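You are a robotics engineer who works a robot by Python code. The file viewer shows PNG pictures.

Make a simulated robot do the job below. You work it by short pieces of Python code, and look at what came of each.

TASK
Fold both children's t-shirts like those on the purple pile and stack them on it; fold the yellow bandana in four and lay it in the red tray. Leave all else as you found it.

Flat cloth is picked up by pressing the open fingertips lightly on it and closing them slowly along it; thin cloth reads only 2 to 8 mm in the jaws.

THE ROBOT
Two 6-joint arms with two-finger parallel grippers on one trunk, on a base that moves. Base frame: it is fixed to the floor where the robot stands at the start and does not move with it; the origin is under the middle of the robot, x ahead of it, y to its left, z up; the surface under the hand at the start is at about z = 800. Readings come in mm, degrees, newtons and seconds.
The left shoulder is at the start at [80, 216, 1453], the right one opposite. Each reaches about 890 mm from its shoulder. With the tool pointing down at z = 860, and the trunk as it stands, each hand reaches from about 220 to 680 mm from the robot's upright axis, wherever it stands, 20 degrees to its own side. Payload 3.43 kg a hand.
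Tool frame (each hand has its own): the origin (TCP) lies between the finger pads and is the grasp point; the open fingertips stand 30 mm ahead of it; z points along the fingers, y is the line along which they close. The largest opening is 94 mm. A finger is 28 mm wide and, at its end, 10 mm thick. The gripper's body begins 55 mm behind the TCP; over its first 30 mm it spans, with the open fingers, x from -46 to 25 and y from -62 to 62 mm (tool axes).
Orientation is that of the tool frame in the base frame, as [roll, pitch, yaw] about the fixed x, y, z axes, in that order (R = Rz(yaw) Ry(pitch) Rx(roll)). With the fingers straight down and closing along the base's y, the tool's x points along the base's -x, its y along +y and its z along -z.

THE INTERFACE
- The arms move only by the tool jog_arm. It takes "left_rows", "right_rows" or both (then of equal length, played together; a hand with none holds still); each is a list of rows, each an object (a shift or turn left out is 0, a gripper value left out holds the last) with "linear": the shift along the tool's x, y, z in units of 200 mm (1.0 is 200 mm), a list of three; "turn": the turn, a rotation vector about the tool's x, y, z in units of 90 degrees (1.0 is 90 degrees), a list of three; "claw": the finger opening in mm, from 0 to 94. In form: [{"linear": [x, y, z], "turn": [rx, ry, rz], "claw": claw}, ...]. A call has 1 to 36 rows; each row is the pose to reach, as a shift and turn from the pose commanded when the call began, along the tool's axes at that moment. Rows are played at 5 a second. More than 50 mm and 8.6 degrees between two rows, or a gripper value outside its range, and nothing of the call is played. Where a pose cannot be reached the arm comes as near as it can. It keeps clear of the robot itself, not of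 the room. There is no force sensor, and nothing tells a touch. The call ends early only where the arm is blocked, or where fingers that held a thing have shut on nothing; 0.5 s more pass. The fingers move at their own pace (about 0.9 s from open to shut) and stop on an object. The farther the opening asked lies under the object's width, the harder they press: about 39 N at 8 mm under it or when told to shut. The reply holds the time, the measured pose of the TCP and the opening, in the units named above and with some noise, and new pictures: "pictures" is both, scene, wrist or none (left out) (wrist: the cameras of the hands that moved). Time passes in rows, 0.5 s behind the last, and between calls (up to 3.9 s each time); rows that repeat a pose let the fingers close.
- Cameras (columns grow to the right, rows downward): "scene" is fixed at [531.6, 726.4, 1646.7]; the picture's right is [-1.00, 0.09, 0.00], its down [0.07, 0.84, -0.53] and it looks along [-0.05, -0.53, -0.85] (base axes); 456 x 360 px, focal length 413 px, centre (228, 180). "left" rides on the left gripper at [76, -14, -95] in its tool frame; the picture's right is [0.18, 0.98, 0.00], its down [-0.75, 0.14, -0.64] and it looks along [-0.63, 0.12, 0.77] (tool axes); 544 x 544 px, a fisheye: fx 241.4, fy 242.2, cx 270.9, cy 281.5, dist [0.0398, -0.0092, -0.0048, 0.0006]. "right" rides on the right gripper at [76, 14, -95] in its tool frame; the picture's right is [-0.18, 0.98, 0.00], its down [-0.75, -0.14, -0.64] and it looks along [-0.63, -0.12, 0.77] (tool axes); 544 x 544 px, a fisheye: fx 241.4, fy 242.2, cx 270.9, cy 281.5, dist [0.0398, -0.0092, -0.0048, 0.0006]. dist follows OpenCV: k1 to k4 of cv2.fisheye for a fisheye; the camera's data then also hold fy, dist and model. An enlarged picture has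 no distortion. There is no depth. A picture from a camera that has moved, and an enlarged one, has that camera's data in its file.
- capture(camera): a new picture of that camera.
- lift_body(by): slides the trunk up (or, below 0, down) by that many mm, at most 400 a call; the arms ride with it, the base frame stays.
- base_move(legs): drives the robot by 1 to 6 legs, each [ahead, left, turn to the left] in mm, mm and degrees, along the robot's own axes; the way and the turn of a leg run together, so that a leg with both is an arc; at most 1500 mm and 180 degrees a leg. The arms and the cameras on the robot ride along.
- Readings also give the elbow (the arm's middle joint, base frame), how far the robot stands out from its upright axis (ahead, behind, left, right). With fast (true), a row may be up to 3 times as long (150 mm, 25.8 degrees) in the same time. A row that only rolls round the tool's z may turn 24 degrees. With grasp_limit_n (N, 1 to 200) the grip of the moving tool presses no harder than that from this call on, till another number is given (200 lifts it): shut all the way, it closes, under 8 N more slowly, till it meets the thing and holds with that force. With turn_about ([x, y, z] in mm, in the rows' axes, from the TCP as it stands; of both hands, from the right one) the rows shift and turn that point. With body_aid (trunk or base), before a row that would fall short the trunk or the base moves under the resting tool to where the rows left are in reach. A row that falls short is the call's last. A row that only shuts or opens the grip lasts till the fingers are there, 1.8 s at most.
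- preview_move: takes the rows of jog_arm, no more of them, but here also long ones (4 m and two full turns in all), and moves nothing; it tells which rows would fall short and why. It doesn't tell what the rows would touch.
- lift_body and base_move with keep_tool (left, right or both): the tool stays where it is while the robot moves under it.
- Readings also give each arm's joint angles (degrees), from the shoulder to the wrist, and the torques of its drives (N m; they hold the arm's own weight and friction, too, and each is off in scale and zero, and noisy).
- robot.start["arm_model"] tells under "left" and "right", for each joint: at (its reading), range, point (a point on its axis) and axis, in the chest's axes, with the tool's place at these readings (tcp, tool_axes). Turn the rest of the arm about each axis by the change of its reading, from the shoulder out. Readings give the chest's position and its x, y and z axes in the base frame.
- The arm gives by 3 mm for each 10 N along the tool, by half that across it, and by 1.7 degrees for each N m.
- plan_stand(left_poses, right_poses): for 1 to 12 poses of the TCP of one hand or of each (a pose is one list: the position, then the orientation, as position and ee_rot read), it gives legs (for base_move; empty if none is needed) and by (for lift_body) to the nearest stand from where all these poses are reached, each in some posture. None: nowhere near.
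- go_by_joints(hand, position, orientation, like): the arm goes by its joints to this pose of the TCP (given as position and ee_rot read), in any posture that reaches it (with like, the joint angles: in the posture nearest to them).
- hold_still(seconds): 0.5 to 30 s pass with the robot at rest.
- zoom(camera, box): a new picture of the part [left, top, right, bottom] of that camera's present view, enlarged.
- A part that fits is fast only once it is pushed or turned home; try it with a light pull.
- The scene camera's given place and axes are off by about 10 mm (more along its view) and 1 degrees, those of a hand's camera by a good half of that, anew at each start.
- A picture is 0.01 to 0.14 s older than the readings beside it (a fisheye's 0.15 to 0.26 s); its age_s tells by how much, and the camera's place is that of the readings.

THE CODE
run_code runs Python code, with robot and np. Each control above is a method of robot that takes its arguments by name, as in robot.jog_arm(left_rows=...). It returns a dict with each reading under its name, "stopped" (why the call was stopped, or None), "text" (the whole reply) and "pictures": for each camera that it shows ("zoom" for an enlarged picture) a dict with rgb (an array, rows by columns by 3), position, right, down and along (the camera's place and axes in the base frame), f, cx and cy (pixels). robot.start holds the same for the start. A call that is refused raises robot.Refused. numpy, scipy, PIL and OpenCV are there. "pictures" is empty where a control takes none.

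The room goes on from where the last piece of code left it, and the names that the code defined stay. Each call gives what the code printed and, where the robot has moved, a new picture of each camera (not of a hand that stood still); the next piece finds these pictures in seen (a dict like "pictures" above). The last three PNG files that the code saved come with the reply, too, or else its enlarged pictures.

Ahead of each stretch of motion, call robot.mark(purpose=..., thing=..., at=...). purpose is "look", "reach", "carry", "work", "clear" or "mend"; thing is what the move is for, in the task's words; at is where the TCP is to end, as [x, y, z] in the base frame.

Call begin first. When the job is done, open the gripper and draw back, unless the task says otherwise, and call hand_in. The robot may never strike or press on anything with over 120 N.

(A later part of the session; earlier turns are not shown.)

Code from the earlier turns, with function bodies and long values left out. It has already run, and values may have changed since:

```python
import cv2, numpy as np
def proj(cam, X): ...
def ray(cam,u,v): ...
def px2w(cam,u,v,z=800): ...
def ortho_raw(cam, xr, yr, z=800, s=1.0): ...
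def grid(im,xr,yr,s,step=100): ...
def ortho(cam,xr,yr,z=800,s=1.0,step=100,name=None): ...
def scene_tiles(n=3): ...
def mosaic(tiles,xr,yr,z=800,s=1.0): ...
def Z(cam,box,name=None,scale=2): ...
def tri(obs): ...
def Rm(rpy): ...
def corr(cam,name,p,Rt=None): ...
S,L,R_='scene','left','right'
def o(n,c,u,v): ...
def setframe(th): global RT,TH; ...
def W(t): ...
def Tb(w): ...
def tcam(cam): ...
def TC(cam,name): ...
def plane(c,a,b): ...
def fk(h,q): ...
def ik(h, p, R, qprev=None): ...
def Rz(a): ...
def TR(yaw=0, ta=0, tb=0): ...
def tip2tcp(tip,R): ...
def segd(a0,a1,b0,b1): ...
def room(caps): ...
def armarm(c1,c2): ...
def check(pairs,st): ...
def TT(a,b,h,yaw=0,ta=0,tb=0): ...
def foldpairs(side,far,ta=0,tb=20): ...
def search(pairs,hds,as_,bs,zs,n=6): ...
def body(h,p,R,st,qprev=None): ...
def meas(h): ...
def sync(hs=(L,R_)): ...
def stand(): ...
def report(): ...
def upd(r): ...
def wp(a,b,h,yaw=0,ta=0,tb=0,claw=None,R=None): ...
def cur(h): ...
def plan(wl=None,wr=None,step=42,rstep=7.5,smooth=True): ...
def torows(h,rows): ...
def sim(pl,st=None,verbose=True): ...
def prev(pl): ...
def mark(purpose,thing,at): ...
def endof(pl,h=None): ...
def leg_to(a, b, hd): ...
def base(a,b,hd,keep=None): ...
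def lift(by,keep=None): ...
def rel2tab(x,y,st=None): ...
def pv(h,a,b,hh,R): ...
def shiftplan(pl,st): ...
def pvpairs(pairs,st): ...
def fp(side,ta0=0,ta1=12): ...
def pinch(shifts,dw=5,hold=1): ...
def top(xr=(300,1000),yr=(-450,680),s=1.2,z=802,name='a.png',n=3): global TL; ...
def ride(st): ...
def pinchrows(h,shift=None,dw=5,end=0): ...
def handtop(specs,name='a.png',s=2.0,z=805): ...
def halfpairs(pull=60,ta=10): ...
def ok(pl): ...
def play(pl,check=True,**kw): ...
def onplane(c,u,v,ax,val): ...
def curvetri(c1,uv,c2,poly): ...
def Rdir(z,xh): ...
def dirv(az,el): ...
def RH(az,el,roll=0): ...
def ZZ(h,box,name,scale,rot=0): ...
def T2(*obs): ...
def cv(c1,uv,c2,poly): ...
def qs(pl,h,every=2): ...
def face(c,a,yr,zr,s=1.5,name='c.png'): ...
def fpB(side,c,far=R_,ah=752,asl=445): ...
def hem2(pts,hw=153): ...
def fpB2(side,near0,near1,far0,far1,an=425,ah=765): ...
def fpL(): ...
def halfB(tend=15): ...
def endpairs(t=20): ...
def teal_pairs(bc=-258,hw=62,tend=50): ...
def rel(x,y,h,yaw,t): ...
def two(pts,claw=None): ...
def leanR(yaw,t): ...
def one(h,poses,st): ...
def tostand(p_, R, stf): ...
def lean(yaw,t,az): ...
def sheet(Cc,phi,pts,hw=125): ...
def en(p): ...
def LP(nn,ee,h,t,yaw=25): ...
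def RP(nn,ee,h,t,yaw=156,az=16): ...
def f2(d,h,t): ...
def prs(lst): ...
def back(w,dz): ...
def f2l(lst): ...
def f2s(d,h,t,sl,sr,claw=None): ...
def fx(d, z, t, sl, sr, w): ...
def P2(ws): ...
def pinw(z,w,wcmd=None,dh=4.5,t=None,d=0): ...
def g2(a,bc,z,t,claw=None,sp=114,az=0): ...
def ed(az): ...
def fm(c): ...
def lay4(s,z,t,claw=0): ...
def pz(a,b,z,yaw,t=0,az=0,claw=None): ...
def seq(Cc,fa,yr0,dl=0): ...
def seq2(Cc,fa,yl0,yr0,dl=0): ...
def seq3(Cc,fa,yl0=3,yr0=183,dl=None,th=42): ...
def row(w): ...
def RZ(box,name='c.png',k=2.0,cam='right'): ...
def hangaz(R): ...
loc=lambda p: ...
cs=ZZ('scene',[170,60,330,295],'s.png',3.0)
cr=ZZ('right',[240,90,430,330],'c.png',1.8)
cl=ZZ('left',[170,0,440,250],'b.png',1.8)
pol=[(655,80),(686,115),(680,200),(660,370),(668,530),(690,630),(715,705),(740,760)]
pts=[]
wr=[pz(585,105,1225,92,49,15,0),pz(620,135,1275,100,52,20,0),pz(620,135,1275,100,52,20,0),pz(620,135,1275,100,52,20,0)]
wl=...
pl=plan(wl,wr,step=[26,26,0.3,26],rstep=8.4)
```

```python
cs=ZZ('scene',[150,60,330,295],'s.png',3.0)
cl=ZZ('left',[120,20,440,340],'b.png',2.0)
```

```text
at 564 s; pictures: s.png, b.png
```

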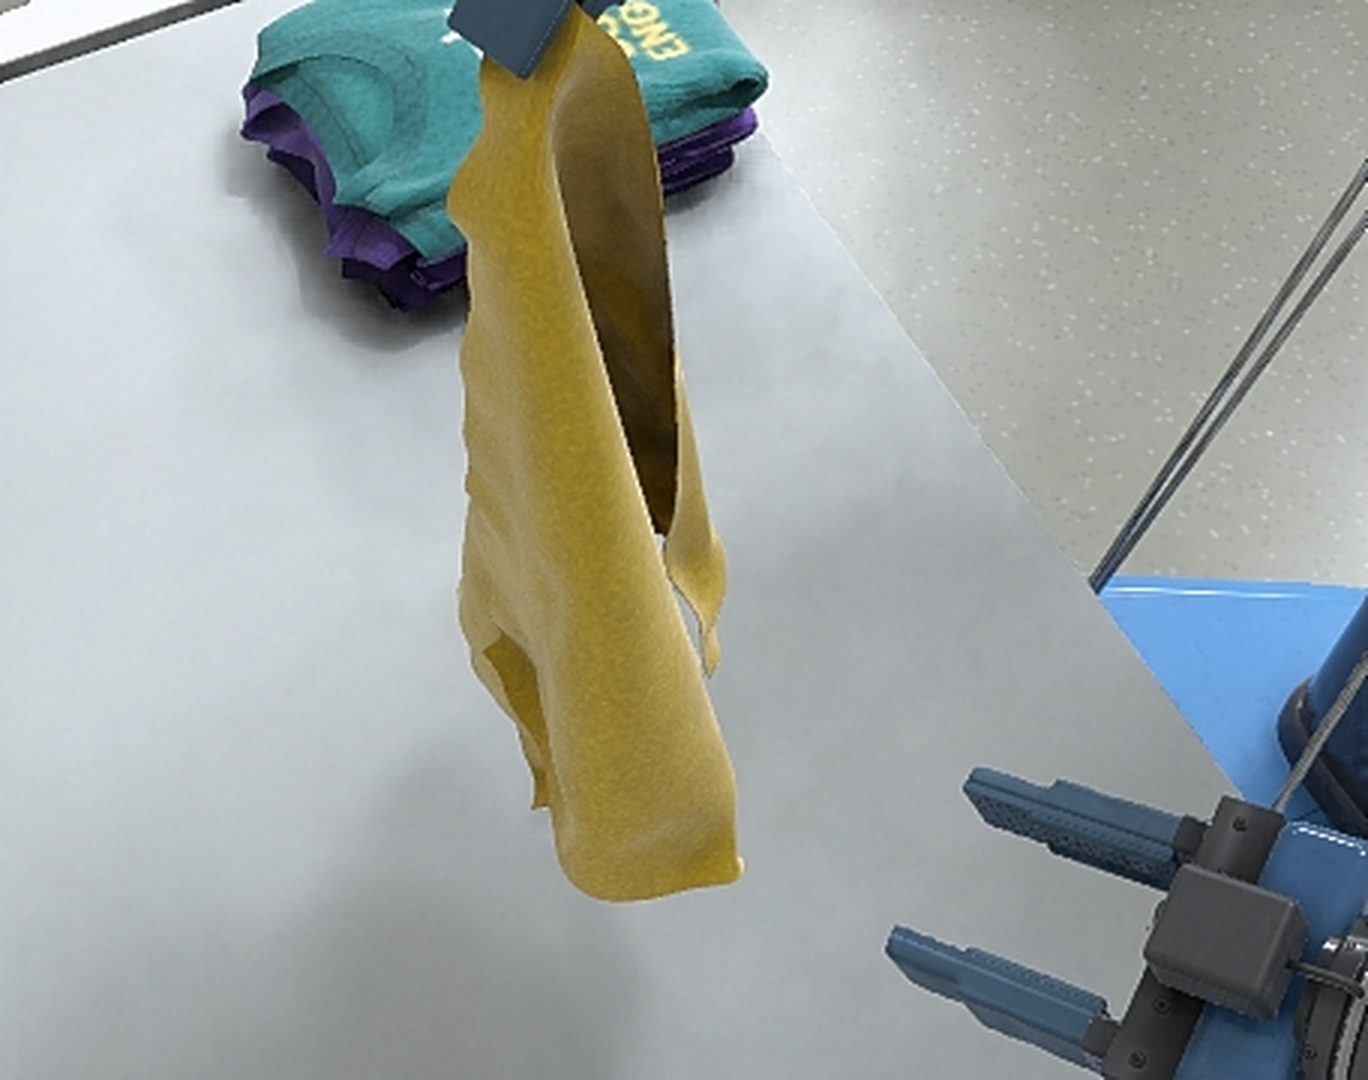

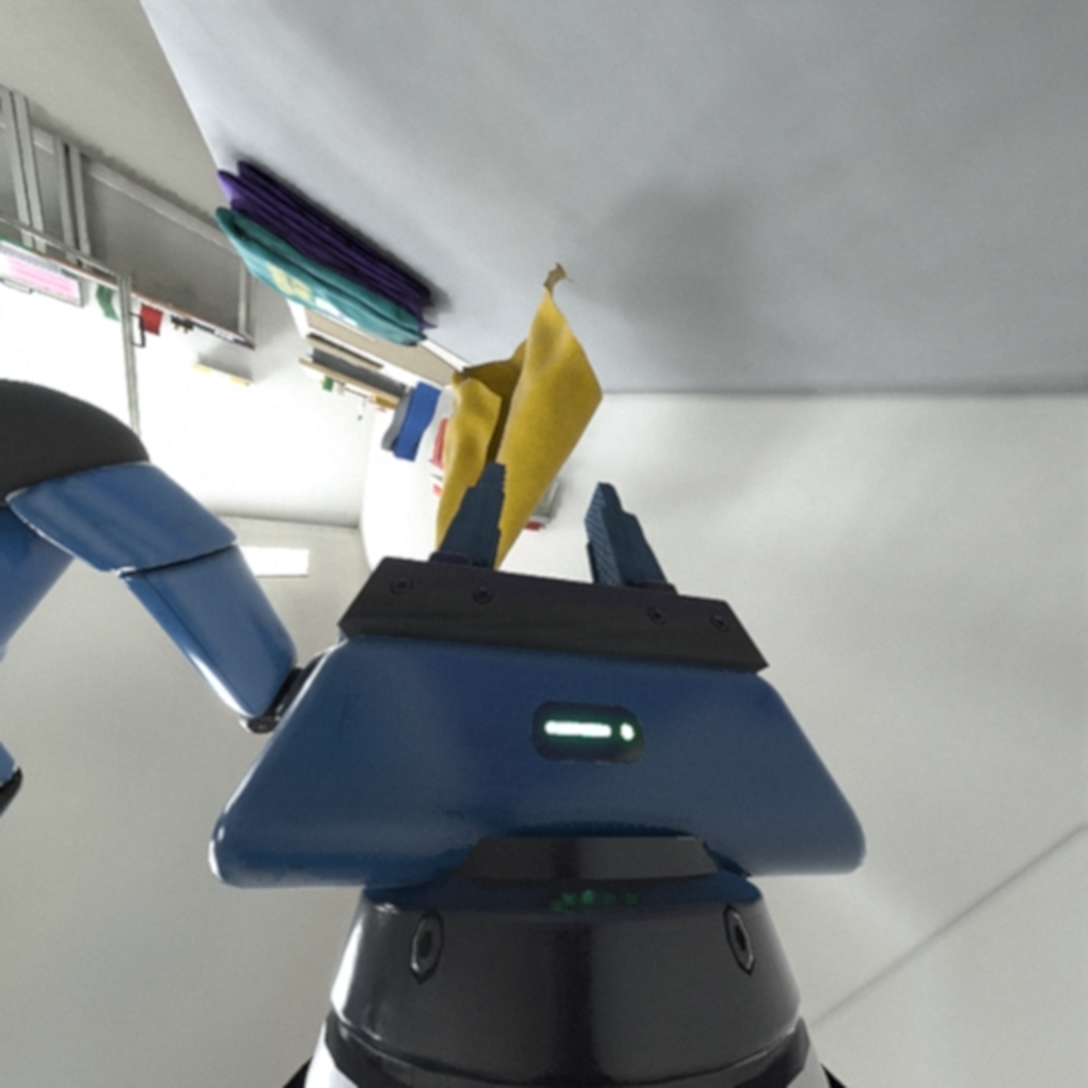

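```python
cl=ZZ('left',[165,100,275,250],'b.png',2.0)
cs=ZZ('scene',[215,160,275,250],'s.png',2.6)
cr=ZZ('right',[380,65,495,200],'c.png',1.8)
```

```text
at 564 s; pictures: b.png, s.png, c.png
```

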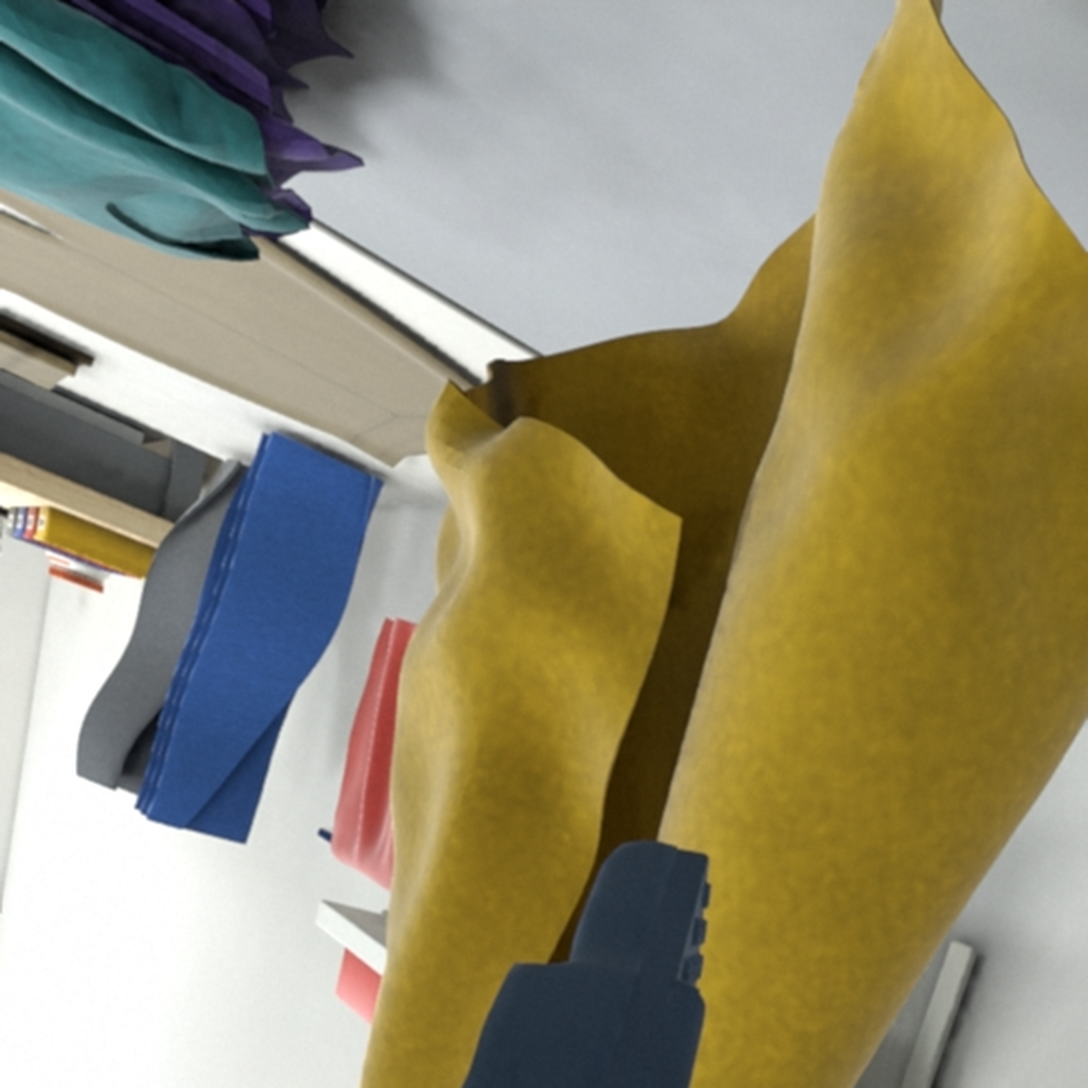

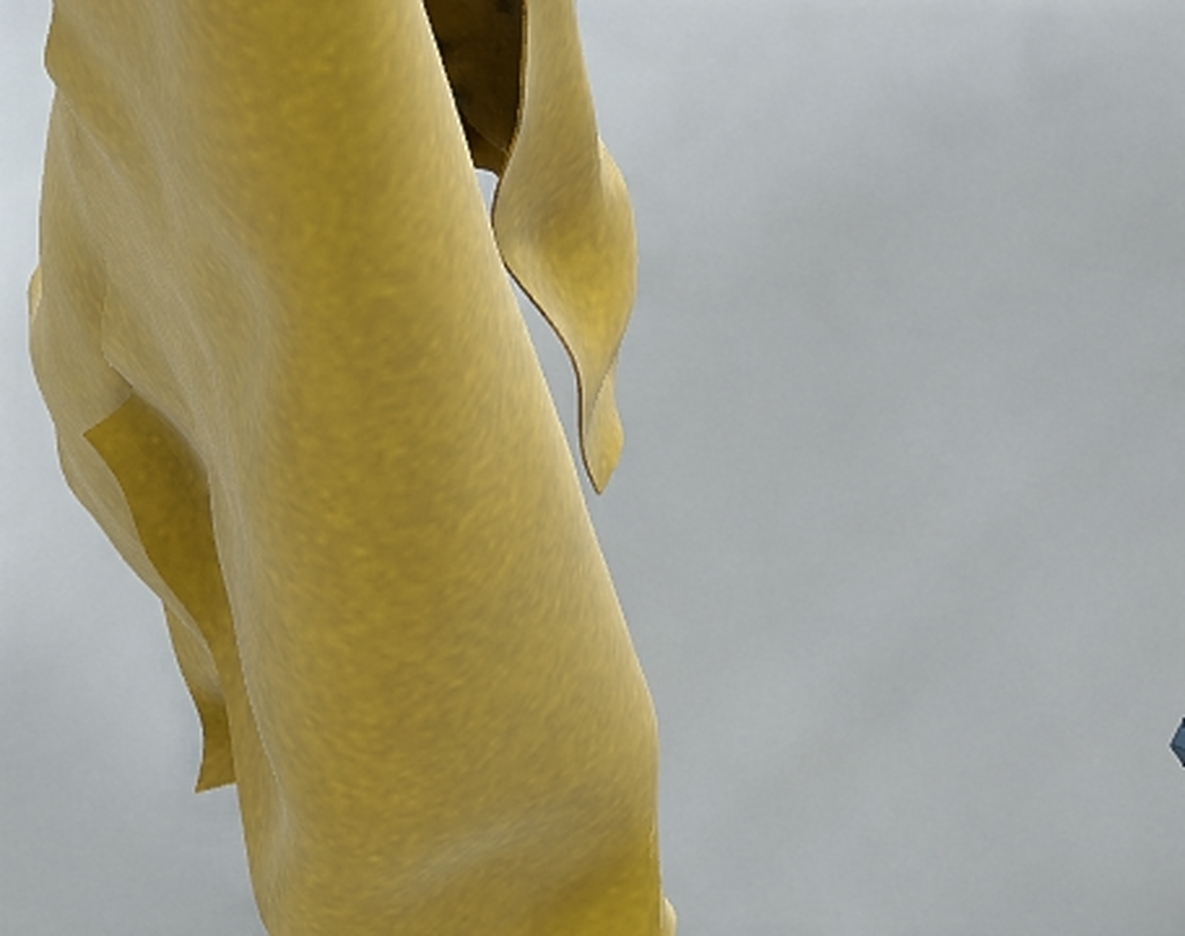

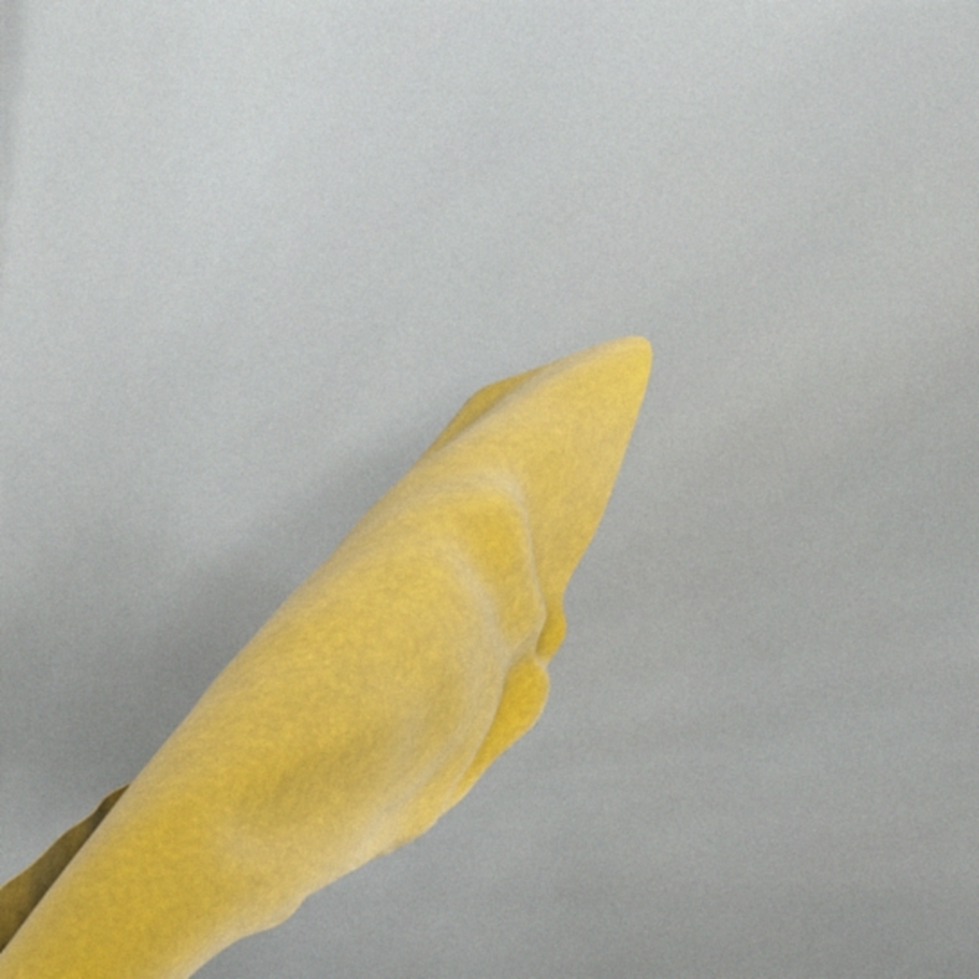

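```python
pe=[(527,0),(522,110),(500,175),(492,225),(505,265),(545,315),(575,365),(582,440),(598,492)]
for uv in[(553,958),(600,850),(615,760),(655,650),(682,518),(630,490),(575,437),(520,418),(500,428),(448,380)]: print('edge',uv,cv(cl,uv,cs,pe))
print('tip?',T2((cl,448,380),(cs,598,492)),'corner?',T2((cl,682,518),(cs,500,255)))
pb=[(420,0),(470,160),(510,280),(570,450),(620,600),(655,720),(660,900)]
for uv in[(660,840),(710,650),(760,460),(800,320),(830,160)]: print('body',uv,cv(cl,uv,cs,pb))
po=[(572,0),(600,140),(628,190),(637,260),(625,340),(612,375),(623,440)]
for uv in[(365,1080),(392,850),(400,680),(440,590),(452,510),(427,440)]: print('outer',uv,cv(cl,uv,cs,po))
print(cl['position'])
```

```text
edge (553, 958) (array([ 585.9,  168.9, 1064.2]), np.float64(0.0))
edge (600, 850) (array([ 588.2,  172.2, 1039.6]), np.float64(0.0))
edge (615, 760) (array([ 582.2,  180.7, 1022. ]), np.float64(0.0))
edge (655, 650) (array([ 580.7,  187.8, 1001. ]), np.float64(0.0))
edge (682, 518) (array([577.9, 190.2, 978.6]), np.float64(0.0))
edge (630, 490) (array([573.5, 175.6, 975.6]), np.float64(0.1))
edge (575, 437) (array([567. , 161. , 968.8]), np.float64(0.0))
edge (520, 418) (array([566.5, 131.8, 964. ]), np.float64(0.0))
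edge (500, 428) (array([565. , 126.4, 966.3]), np.float64(0.0))
edge (448, 380) (array([556.7, 114.3, 960.4]), np.float64(0.0))
tip? (array([556.4, 175.1, 965.4]), array([18.7, 18.7])) corner? (array([583.5, 150. , 977.7]), array([14.1, 14.1]))
body (660, 840) (array([ 590.7,  190.9, 1033.6]), np.float64(0.1))
body (710, 650) (array([585.6, 199.1, 998.3]), np.float64(0.0))
body (760, 460) (array([581.4, 205.9, 967.6]), np.float64(0.0))
body (800, 320) (array([579.1, 210.5, 947.2]), np.float64(0.0))
body (830, 160) (array([575.8, 211.9, 925.8]), np.float64(0.0))
outer (365, 1080) (array([ 564.8,  162.4, 1096.1]), np.float64(9.1))
outer (392, 850) (array([ 558.8,  141.3, 1053.8]), np.float64(0.9))
outer (400, 680) (array([ 553.4,  137. , 1021. ]), np.float64(0.0))
outer (440, 590) (array([ 552.3,  151.7, 1003.1]), np.float64(0.0))
outer (452, 510) (array([551. , 152.2, 989. ]), np.float64(0.0))
outer (427, 440) (array([546.4, 144. , 978.3]), np.float64(0.0))
[ 462.21163625  429.7324634  1031.25215157]
at 564 s; pictures: none, as the robot has not moved
```

```python
AZL=-70; u=ed(AZL); nf=ed(AZL+90)
p=np.array([579,189.])-32*u-19*nf
wl=[pz(*p,1000,AZL,76,AZL,40)]
pl=plan(wl,None,step=22,rstep=5); sim(pl); print(ok(pl))
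cl0=cl; cs0=cs
play(pl); report()
cl=ZZ('left',[220,120,380,290],'b.png',2.0)
cs=ZZ('scene',[215,160,275,250],'s.png',2.6)
```

```text
6 rows {'reach': (7.9, 'right', 0, 'j4'), 'room': (117, 'left', 0, 'left wall/3'), 'arms': (262, 4), 'dq': (4.3, 'left', 5)}
True
t 565.7 stand [7.6800e+01 1.9250e+02 1.0000e-01 1.4782e+03] stopped None
  left tip [ 549.9  211.6 1000.1] err [-0.1 -0.9  0.1] ang 0.3 open 41.6 q [3.0, -6.0, 0.0, 92.0, 76.0, -73.0, -89.0] tq [-2.21, 9.79, -0.99, 5.53, 0.87, 0.26, -0.1]
  right tip [ 619.9  132.3 1275.1] err [-0.1 -2.8  0. ] ang 0.2 open 1.7 q [-18.0, 17.0, 0.0, 139.0, 2.0, -104.0, -81.0] tq [-0.19, 11.87, -0.34, 6.3, 0.23, 1.22, 0.15]
at 566 s; pictures: scene, left, b.png, s.png
```

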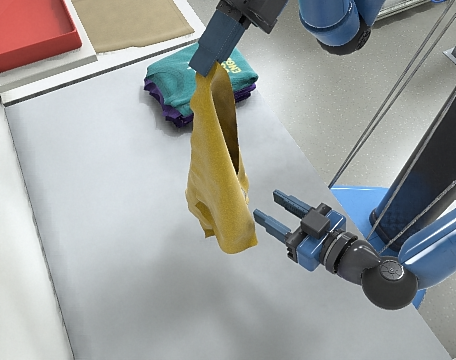

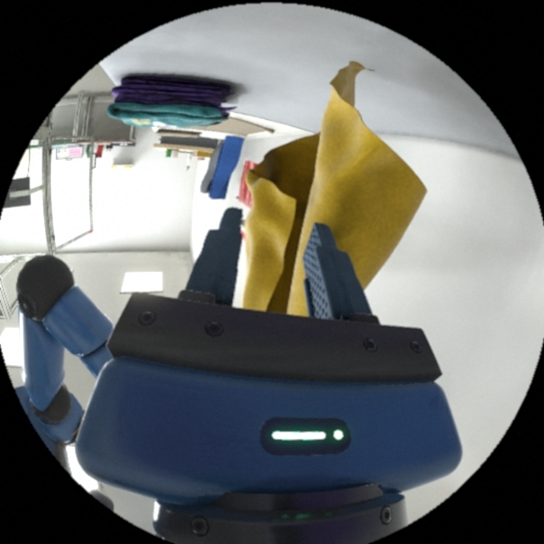

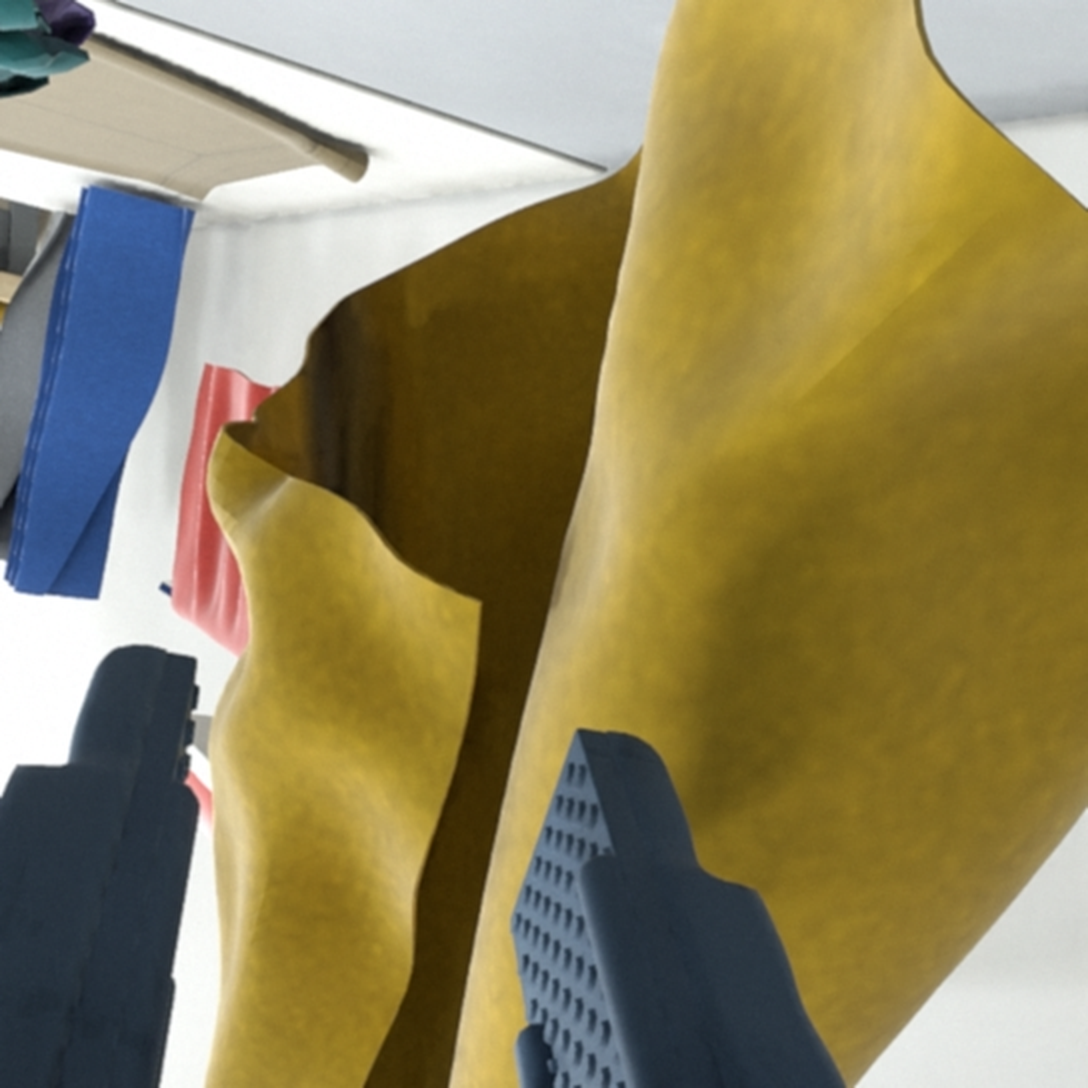

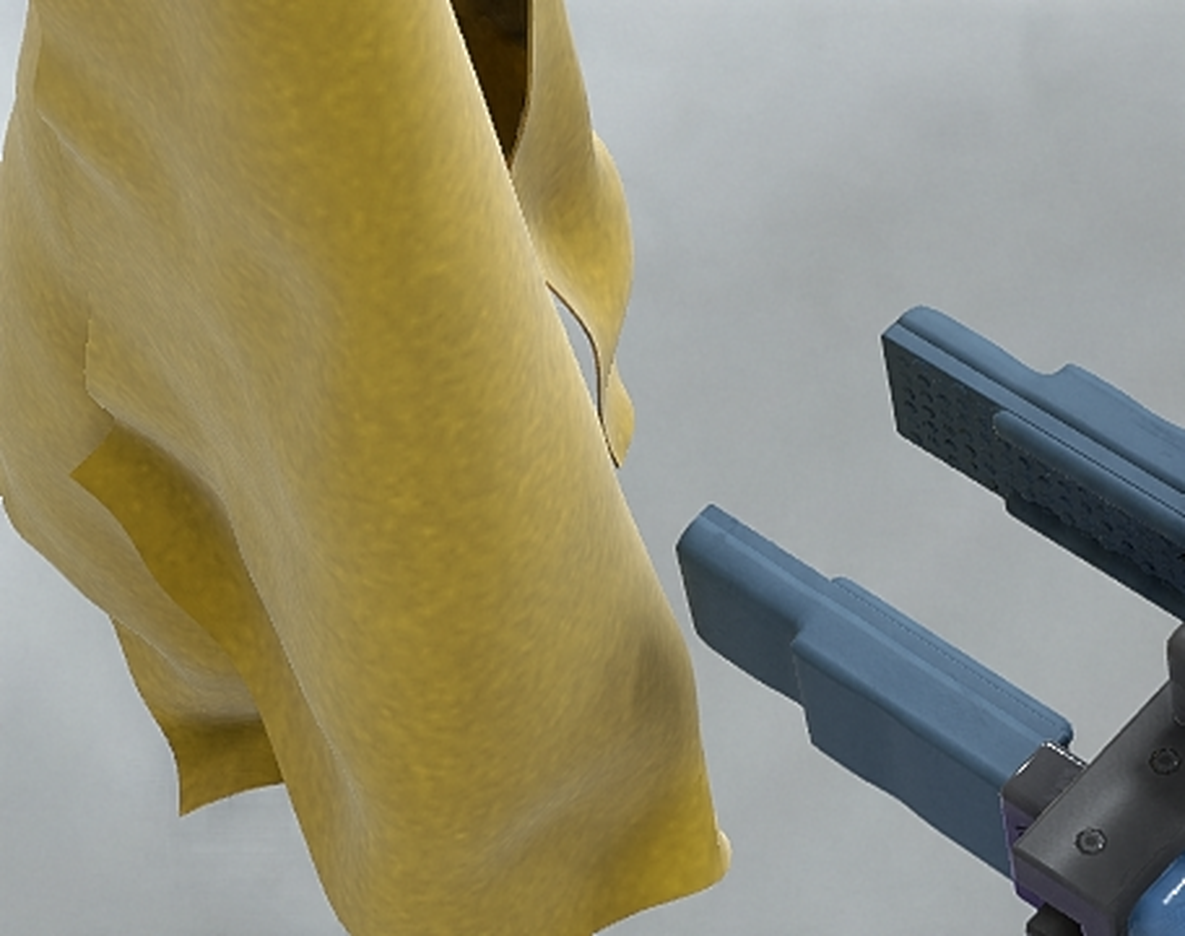

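```python
tip,R,w=cur(L); tip=meas(L)[0]+30*R[:,2]; loc=lambda p:(R.T@(np.array(p)-tip)).round(1)
for nm,x in dict(scene=T2((cl,481,601),(cs,617,468)),two=T2((cl,481,601),(cl0,682,518)),le1=T2((cl,345,500),(cl0,520,418)),le2=T2((cl,228,424),(cl0,448,380))).items(): print(nm,x,loc(x[0]))
pe=[(530,0),(527,110),(512,165),(520,240),(548,283),(585,335),(598,375),(602,430),(617,468)]
for uv in[(405,1000),(415,900),(440,810),(470,710),(481,601)]: x=cv(cl,uv,cs,pe); print('edge',x,loc(x[0]))
pb=[(450,0),(510,170),(548,283),(610,450),(660,580),(695,680),(718,830)]
for uv in[(460,1020),(490,860),(520,730),(550,600),(590,450),(620,280)]: x=cv(cl,uv,cs,pb); print('body',x,loc(x[0]))
```

```text
scene (array([572.3, 187.6, 978.9]), array([0.6, 0.6])) [13.3 12.6 34.4]
two (array([576.4, 186. , 978.7]), array([3.3, 3.3])) [12.8 16.  37.3]
le1 (array([556. , 168.2, 971.5]), array([2.2, 2.2])) [17.4 -9.3 48.5]
le2 (array([550.6, 135.6, 965.2]), array([0.3, 0.3])) [ 16.6 -25.5  78. ]
edge (array([ 584.4,  169.9, 1046.5]), np.float64(0.1)) [-57.3  18.   38.2]
edge (array([ 580.5,  172.6, 1027.2]), np.float64(0.0)) [-37.6  15.2  39.2]
edge (array([ 575.5,  182.7, 1009.1]), np.float64(0.0)) [-17.4  14.   32.7]
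edge (array([575.1, 185.4, 993.7]), np.float64(0.0)) [-1.8 14.5 33.8]
edge (array([572.6, 186. , 979.3]), np.float64(0.0)) [12.5 12.4 35.9]
body (array([ 585.6,  186.1, 1042. ]), np.float64(0.1)) [-49.4  24.6  25. ]
body (array([ 580.6,  191.1, 1013.4]), np.float64(0.1)) [-20.1  21.6  25.7]
body (array([577.3, 195.5, 993.6]), np.float64(0.1)) [ 0.4 20.  25.3]
body (array([574.4, 199.6, 976.4]), np.float64(0.1)) [18.3 18.7 24.8]
body (array([571.6, 204.9, 959.3]), np.float64(0.1)) [36.3 17.9 23.2]
body (array([568.8, 206.7, 943.1]), np.float64(0.0)) [52.7 15.9 24.5]
at 566 s; pictures: none, as the robot has not moved
```

```python
AZL=-80; u=ed(AZL); nf=ed(AZL+90); K=np.array([573.,187.])
def lw(dep,lat,z,w=46): return pz(*(K+dep*u+(lat-w/2)*nf),z,AZL,76,AZL,w)   # lat: far finger's inner face
wl=[lw(-18,-13,962),lw(28,-12,946),lw(30,5,945)]
pl=plan(wl,None,step=[18,16,7],rstep=5); sim(pl); print(ok(pl))
play(pl); report()
```

```text
10 rows {'reach': (7.9, 'right', 0, 'j4'), 'room': (125, 'left', 9, 'table/3'), 'arms': (260, 6), 'dq': (4.2, 'left', 1)}
True
t 568.1 stand [7.7000e+01 1.9260e+02 1.0000e-01 1.4782e+03] stopped None
  left tip [559.8 153.3 945. ] err [-0.8 -1.1 -0.1] ang 0.2 open 45.6 q [-5.0, 5.0, 0.0, 70.0, 80.0, -72.0, -102.0] tq [-1.84, 14.0, -0.99, 5.21, 0.84, -0.14, -0.12]
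  right tip [ 620.1  132.3 1274.8] err [ 0.1 -2.7 -0.2] ang 0.0 open 1.7 q [-18.0, 17.0, 0.0, 139.0, 2.0, -104.0, -81.0] tq [-0.96, 11.83, -0.08, 6.08, 0.19, 1.15, 0.09]
at 569 s; pictures: scene, left
```

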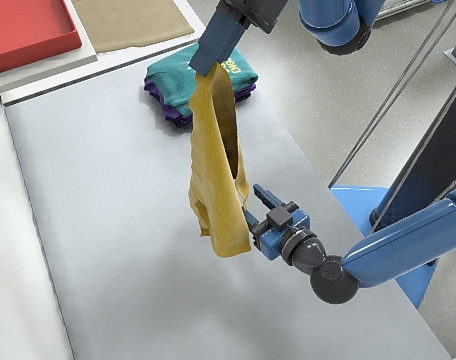

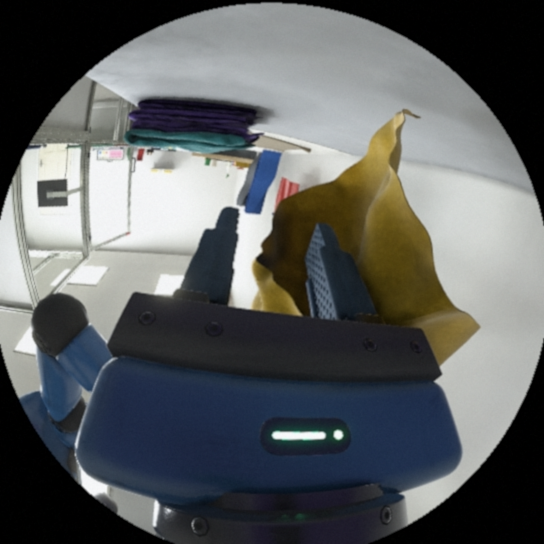

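```python
cl=ZZ('left',[200,170,370,330],'b.png',2.0)
cs=ZZ('scene',[215,160,285,255],'s.png',2.6)
```

```text
at 569 s; pictures: b.png, s.png
```

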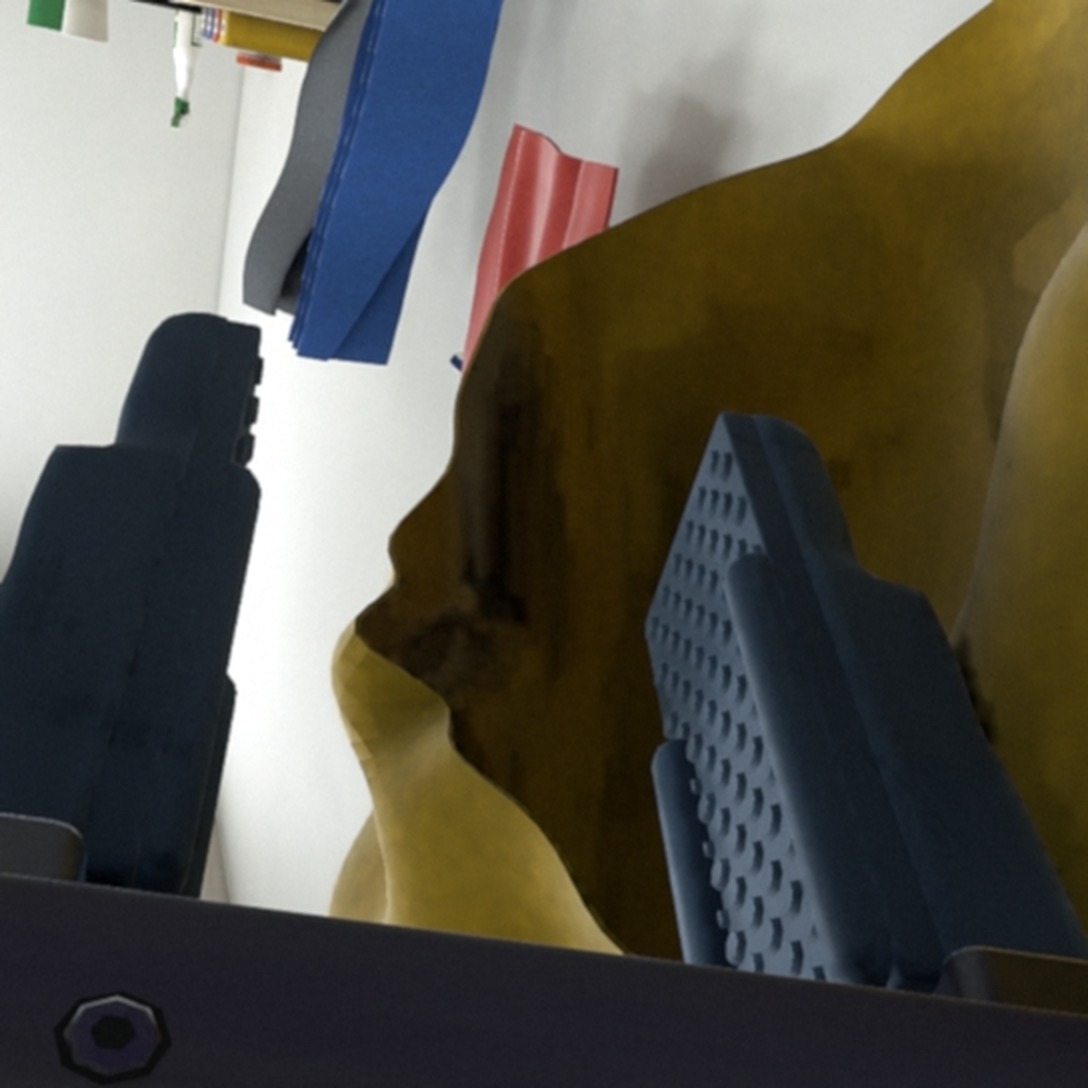

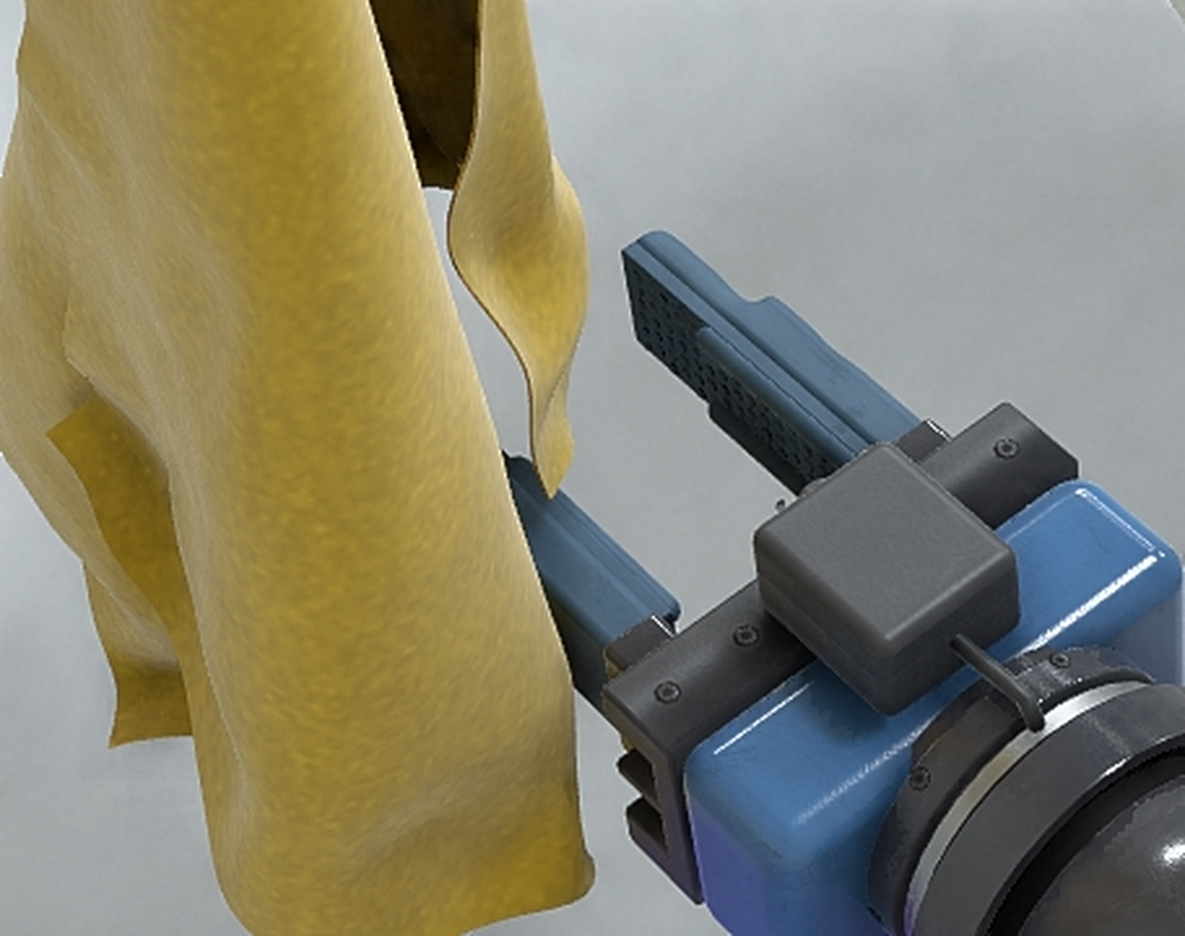

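```python
tip,R,w=cur(L); tip=meas(L)[0]+30*R[:,2]
k=cs['k']; d=ray(cs,551/k,497/k); Pc=cs['position']+d*(979-cs['position'][2])/d[2]; print(Pc,loc(Pc))
for uv,z in(((535,450),990),((528,380),1005)):
    d=ray(cs,uv[0]/k,uv[1]/k); x=cs['position']+d*(z-cs['position'][2])/d[2]; print(loc(x))
# scene bias check on the near fingertip's upper inner corner
d=ray(cs,624/k,251/k); tp=tip+R@np.array([-13,-22.8,0]); x=cs['position']+d*(tp[2]-cs['position'][2])/d[2]; print('bias',loc(x),[-13,-22.8,0])
k=cl['k']
for uv,z in(((620,950),975),((540,830),972),((450,745),969),((355,625),965)):
    d=ray(cl,uv[0]/k,uv[1]/k); x=cl['position']+d*(z-cl['position'][2])/d[2]; print('le',loc(x))
```

```text
[580.57660225 196.4664059  979.        ] [-23.6  28.1 -46. ]
[-35.5  28.3 -43.8]
[-51.5  25.9 -41.8]
bias [-12.9 -23.5  -0.2] [-13, -22.8, 0]
le [-20.3  17.3 -43. ]
le [-21.   10.7 -27.4]
le [-20.6   1.5 -16.7]
le [-21.6  -9.5   3.5]
at 569 s; pictures: none, as the robot has not moved
```

```python
tip,R,w=cur(L)
Fp=tip+R@np.array([0,23+6,-13.])
AZL=-98; Rn=lean(AZL,76,AZL)
wl=[(Fp-Rn[:,1]*21,Rn,42)]
pl=plan(wl,None,step=10,rstep=4); sim(pl); print(ok(pl))
play(pl); report()
```

```text
5 rows {'reach': (7.9, 'right', 4, 'j4'), 'room': (126, 'left', 0, 'table/3'), 'arms': (277, 0), 'dq': (4.8, 'left', 4)}
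True
t 570.9 stand [7.7200e+01 1.9260e+02 1.0000e-01 1.4782e+03] stopped None
  left tip [565.5 173.6 947.8] err [-0.5 -1.1 -0.3] ang 0.3 open 42.6 q [-1.0, 19.0, 0.0, 51.0, 74.0, -92.0, -111.0] tq [-1.27, 19.88, -0.63, 4.49, 0.86, -0.62, -0.14]
  right tip [ 620.3  132.5 1274.7] err [ 0.3 -2.6 -0.3] ang 0.1 open 1.7 q [-18.0, 17.0, 0.0, 139.0, 2.0, -104.0, -81.0] tq [-0.52, 12.05, -0.06, 6.2, 0.2, 1.18, 0.1]
at 571 s; pictures: scene, left
```

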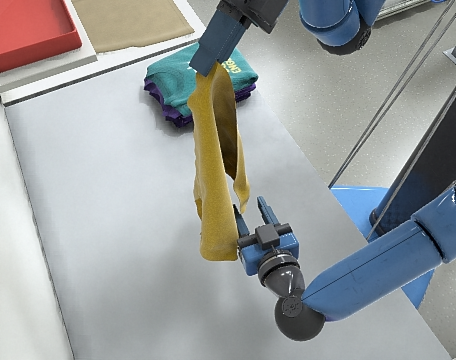

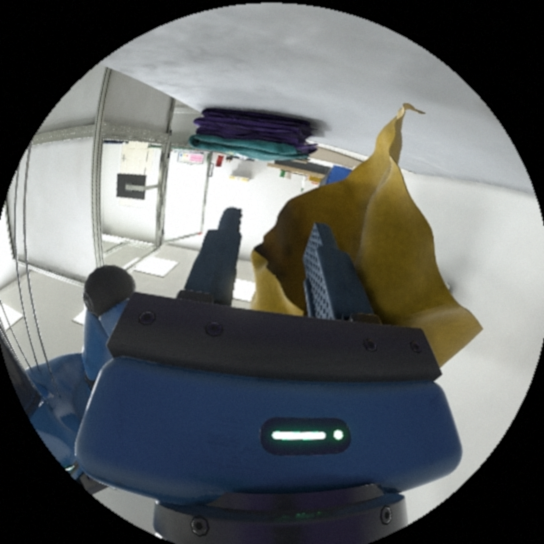

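```python
cl=ZZ('left',[200,170,370,330],'b.png',1.6)
cs=ZZ('scene',[215,160,285,255],'s.png',2.6)
```

```text
at 571 s; pictures: b.png, s.png
```

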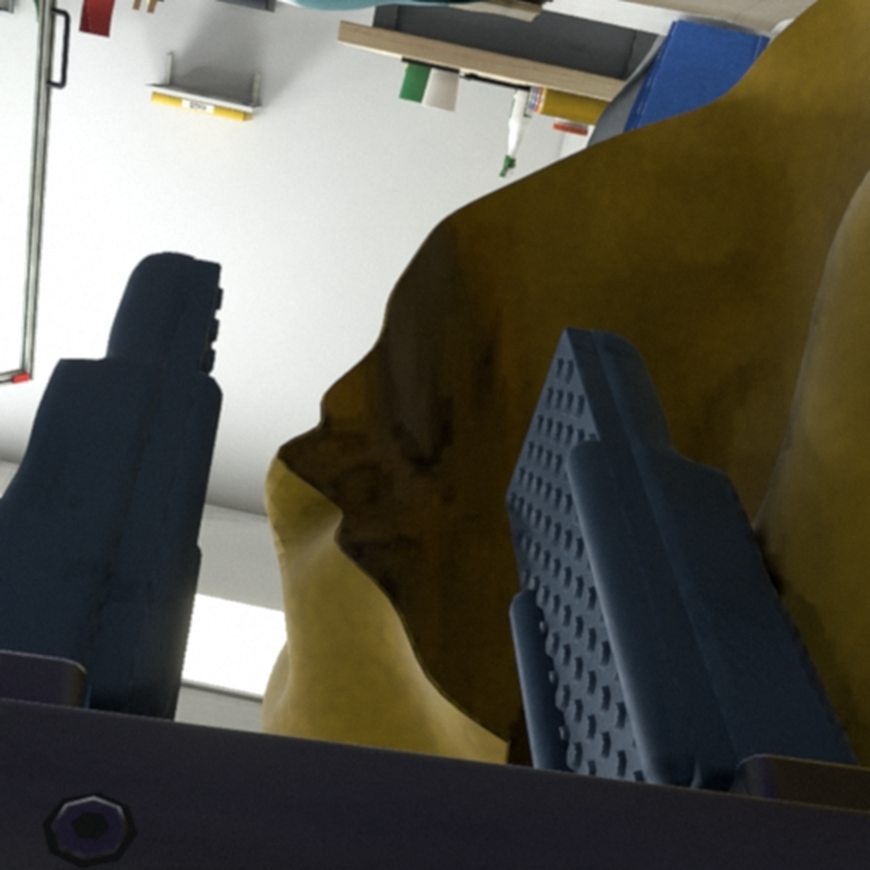

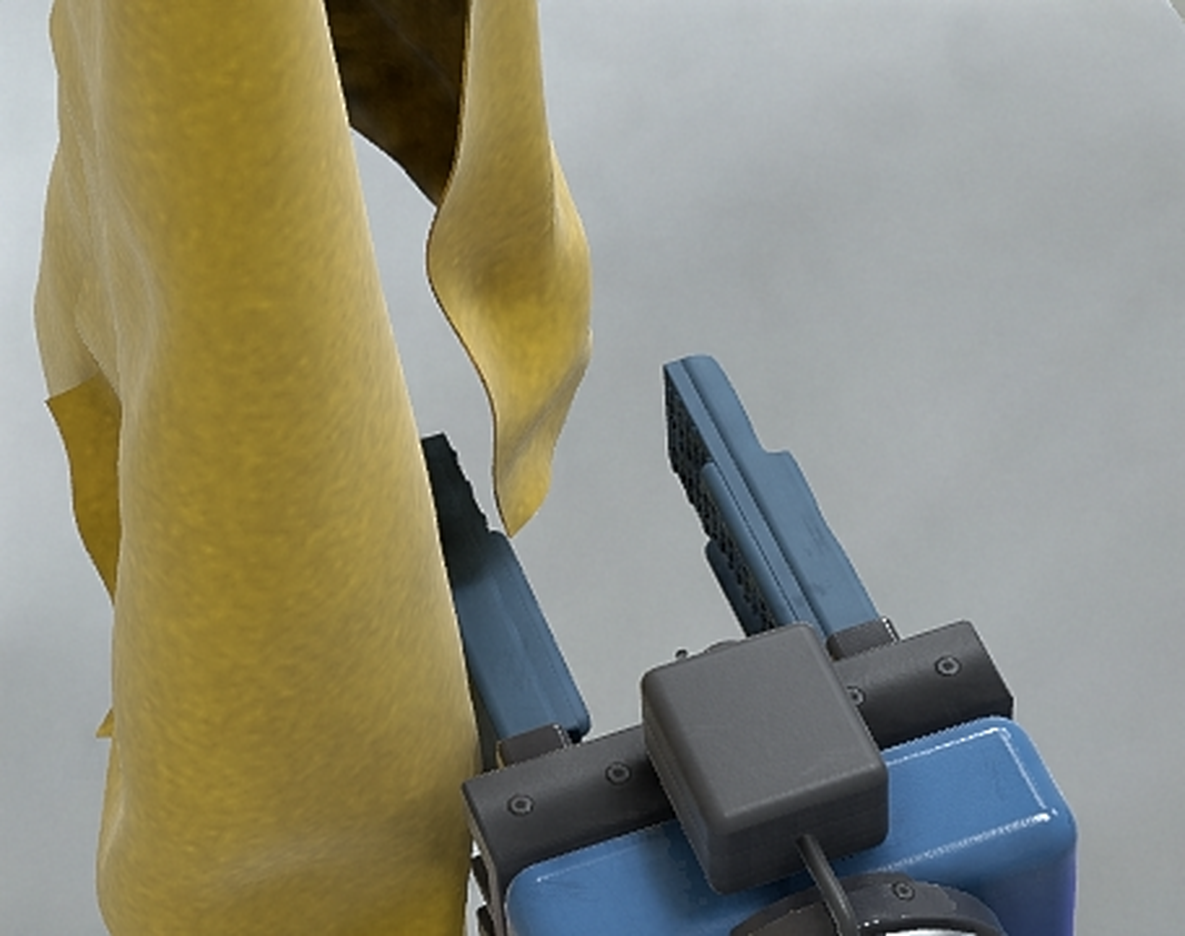

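```python
tip,R,w=cur(L); tip=meas(L)[0]+30*R[:,2]
x=T2((cl,506,743),(cs,511,536)); print(x,loc(x[0]))
for uv in[(445,700),(400,620),(340,540)]:
    x=cv(cl,uv,cs,[(511,536),(542,505),(552,455),(572,405),(591,360),(590,260)]); print(x,loc(x[0]))
```

```text
(array([590.4, 200.6, 980.1]), array([0.5, 0.5])) [-24.   20.9 -37.1]
(array([581.9, 195.9, 978.8]), np.float64(0.0)) [-24.1  13.1 -31.1]
(array([574.6, 186.4, 973.8]), np.float64(0.1)) [-21.8   7.2 -19.8]
(array([564.5, 176.1, 968.8]), np.float64(0.0)) [-19.8  -1.4  -7.3]
at 571 s; pictures: none, as the robot has not moved
```

```python
tip,R,w=cur(L)
wl=[(tip+R@np.array([-2,7,0.]),R,42),(tip+R@np.array([-36,8,-2.]),R,42)]
pl=plan(wl,None,step=[5,10]); sim(pl); print(ok(pl))
play(pl)
cl=ZZ('left',[200,150,370,330],'b.png',1.5)
x=None
```

```text
6 rows {'reach': (7.8, 'right', 0, 'j4'), 'room': (129, 'left', 0, 'table/3'), 'arms': (242, 5), 'dq': (3.8, 'left', 5)}
True
at 573 s; pictures: scene, left, b.png
```

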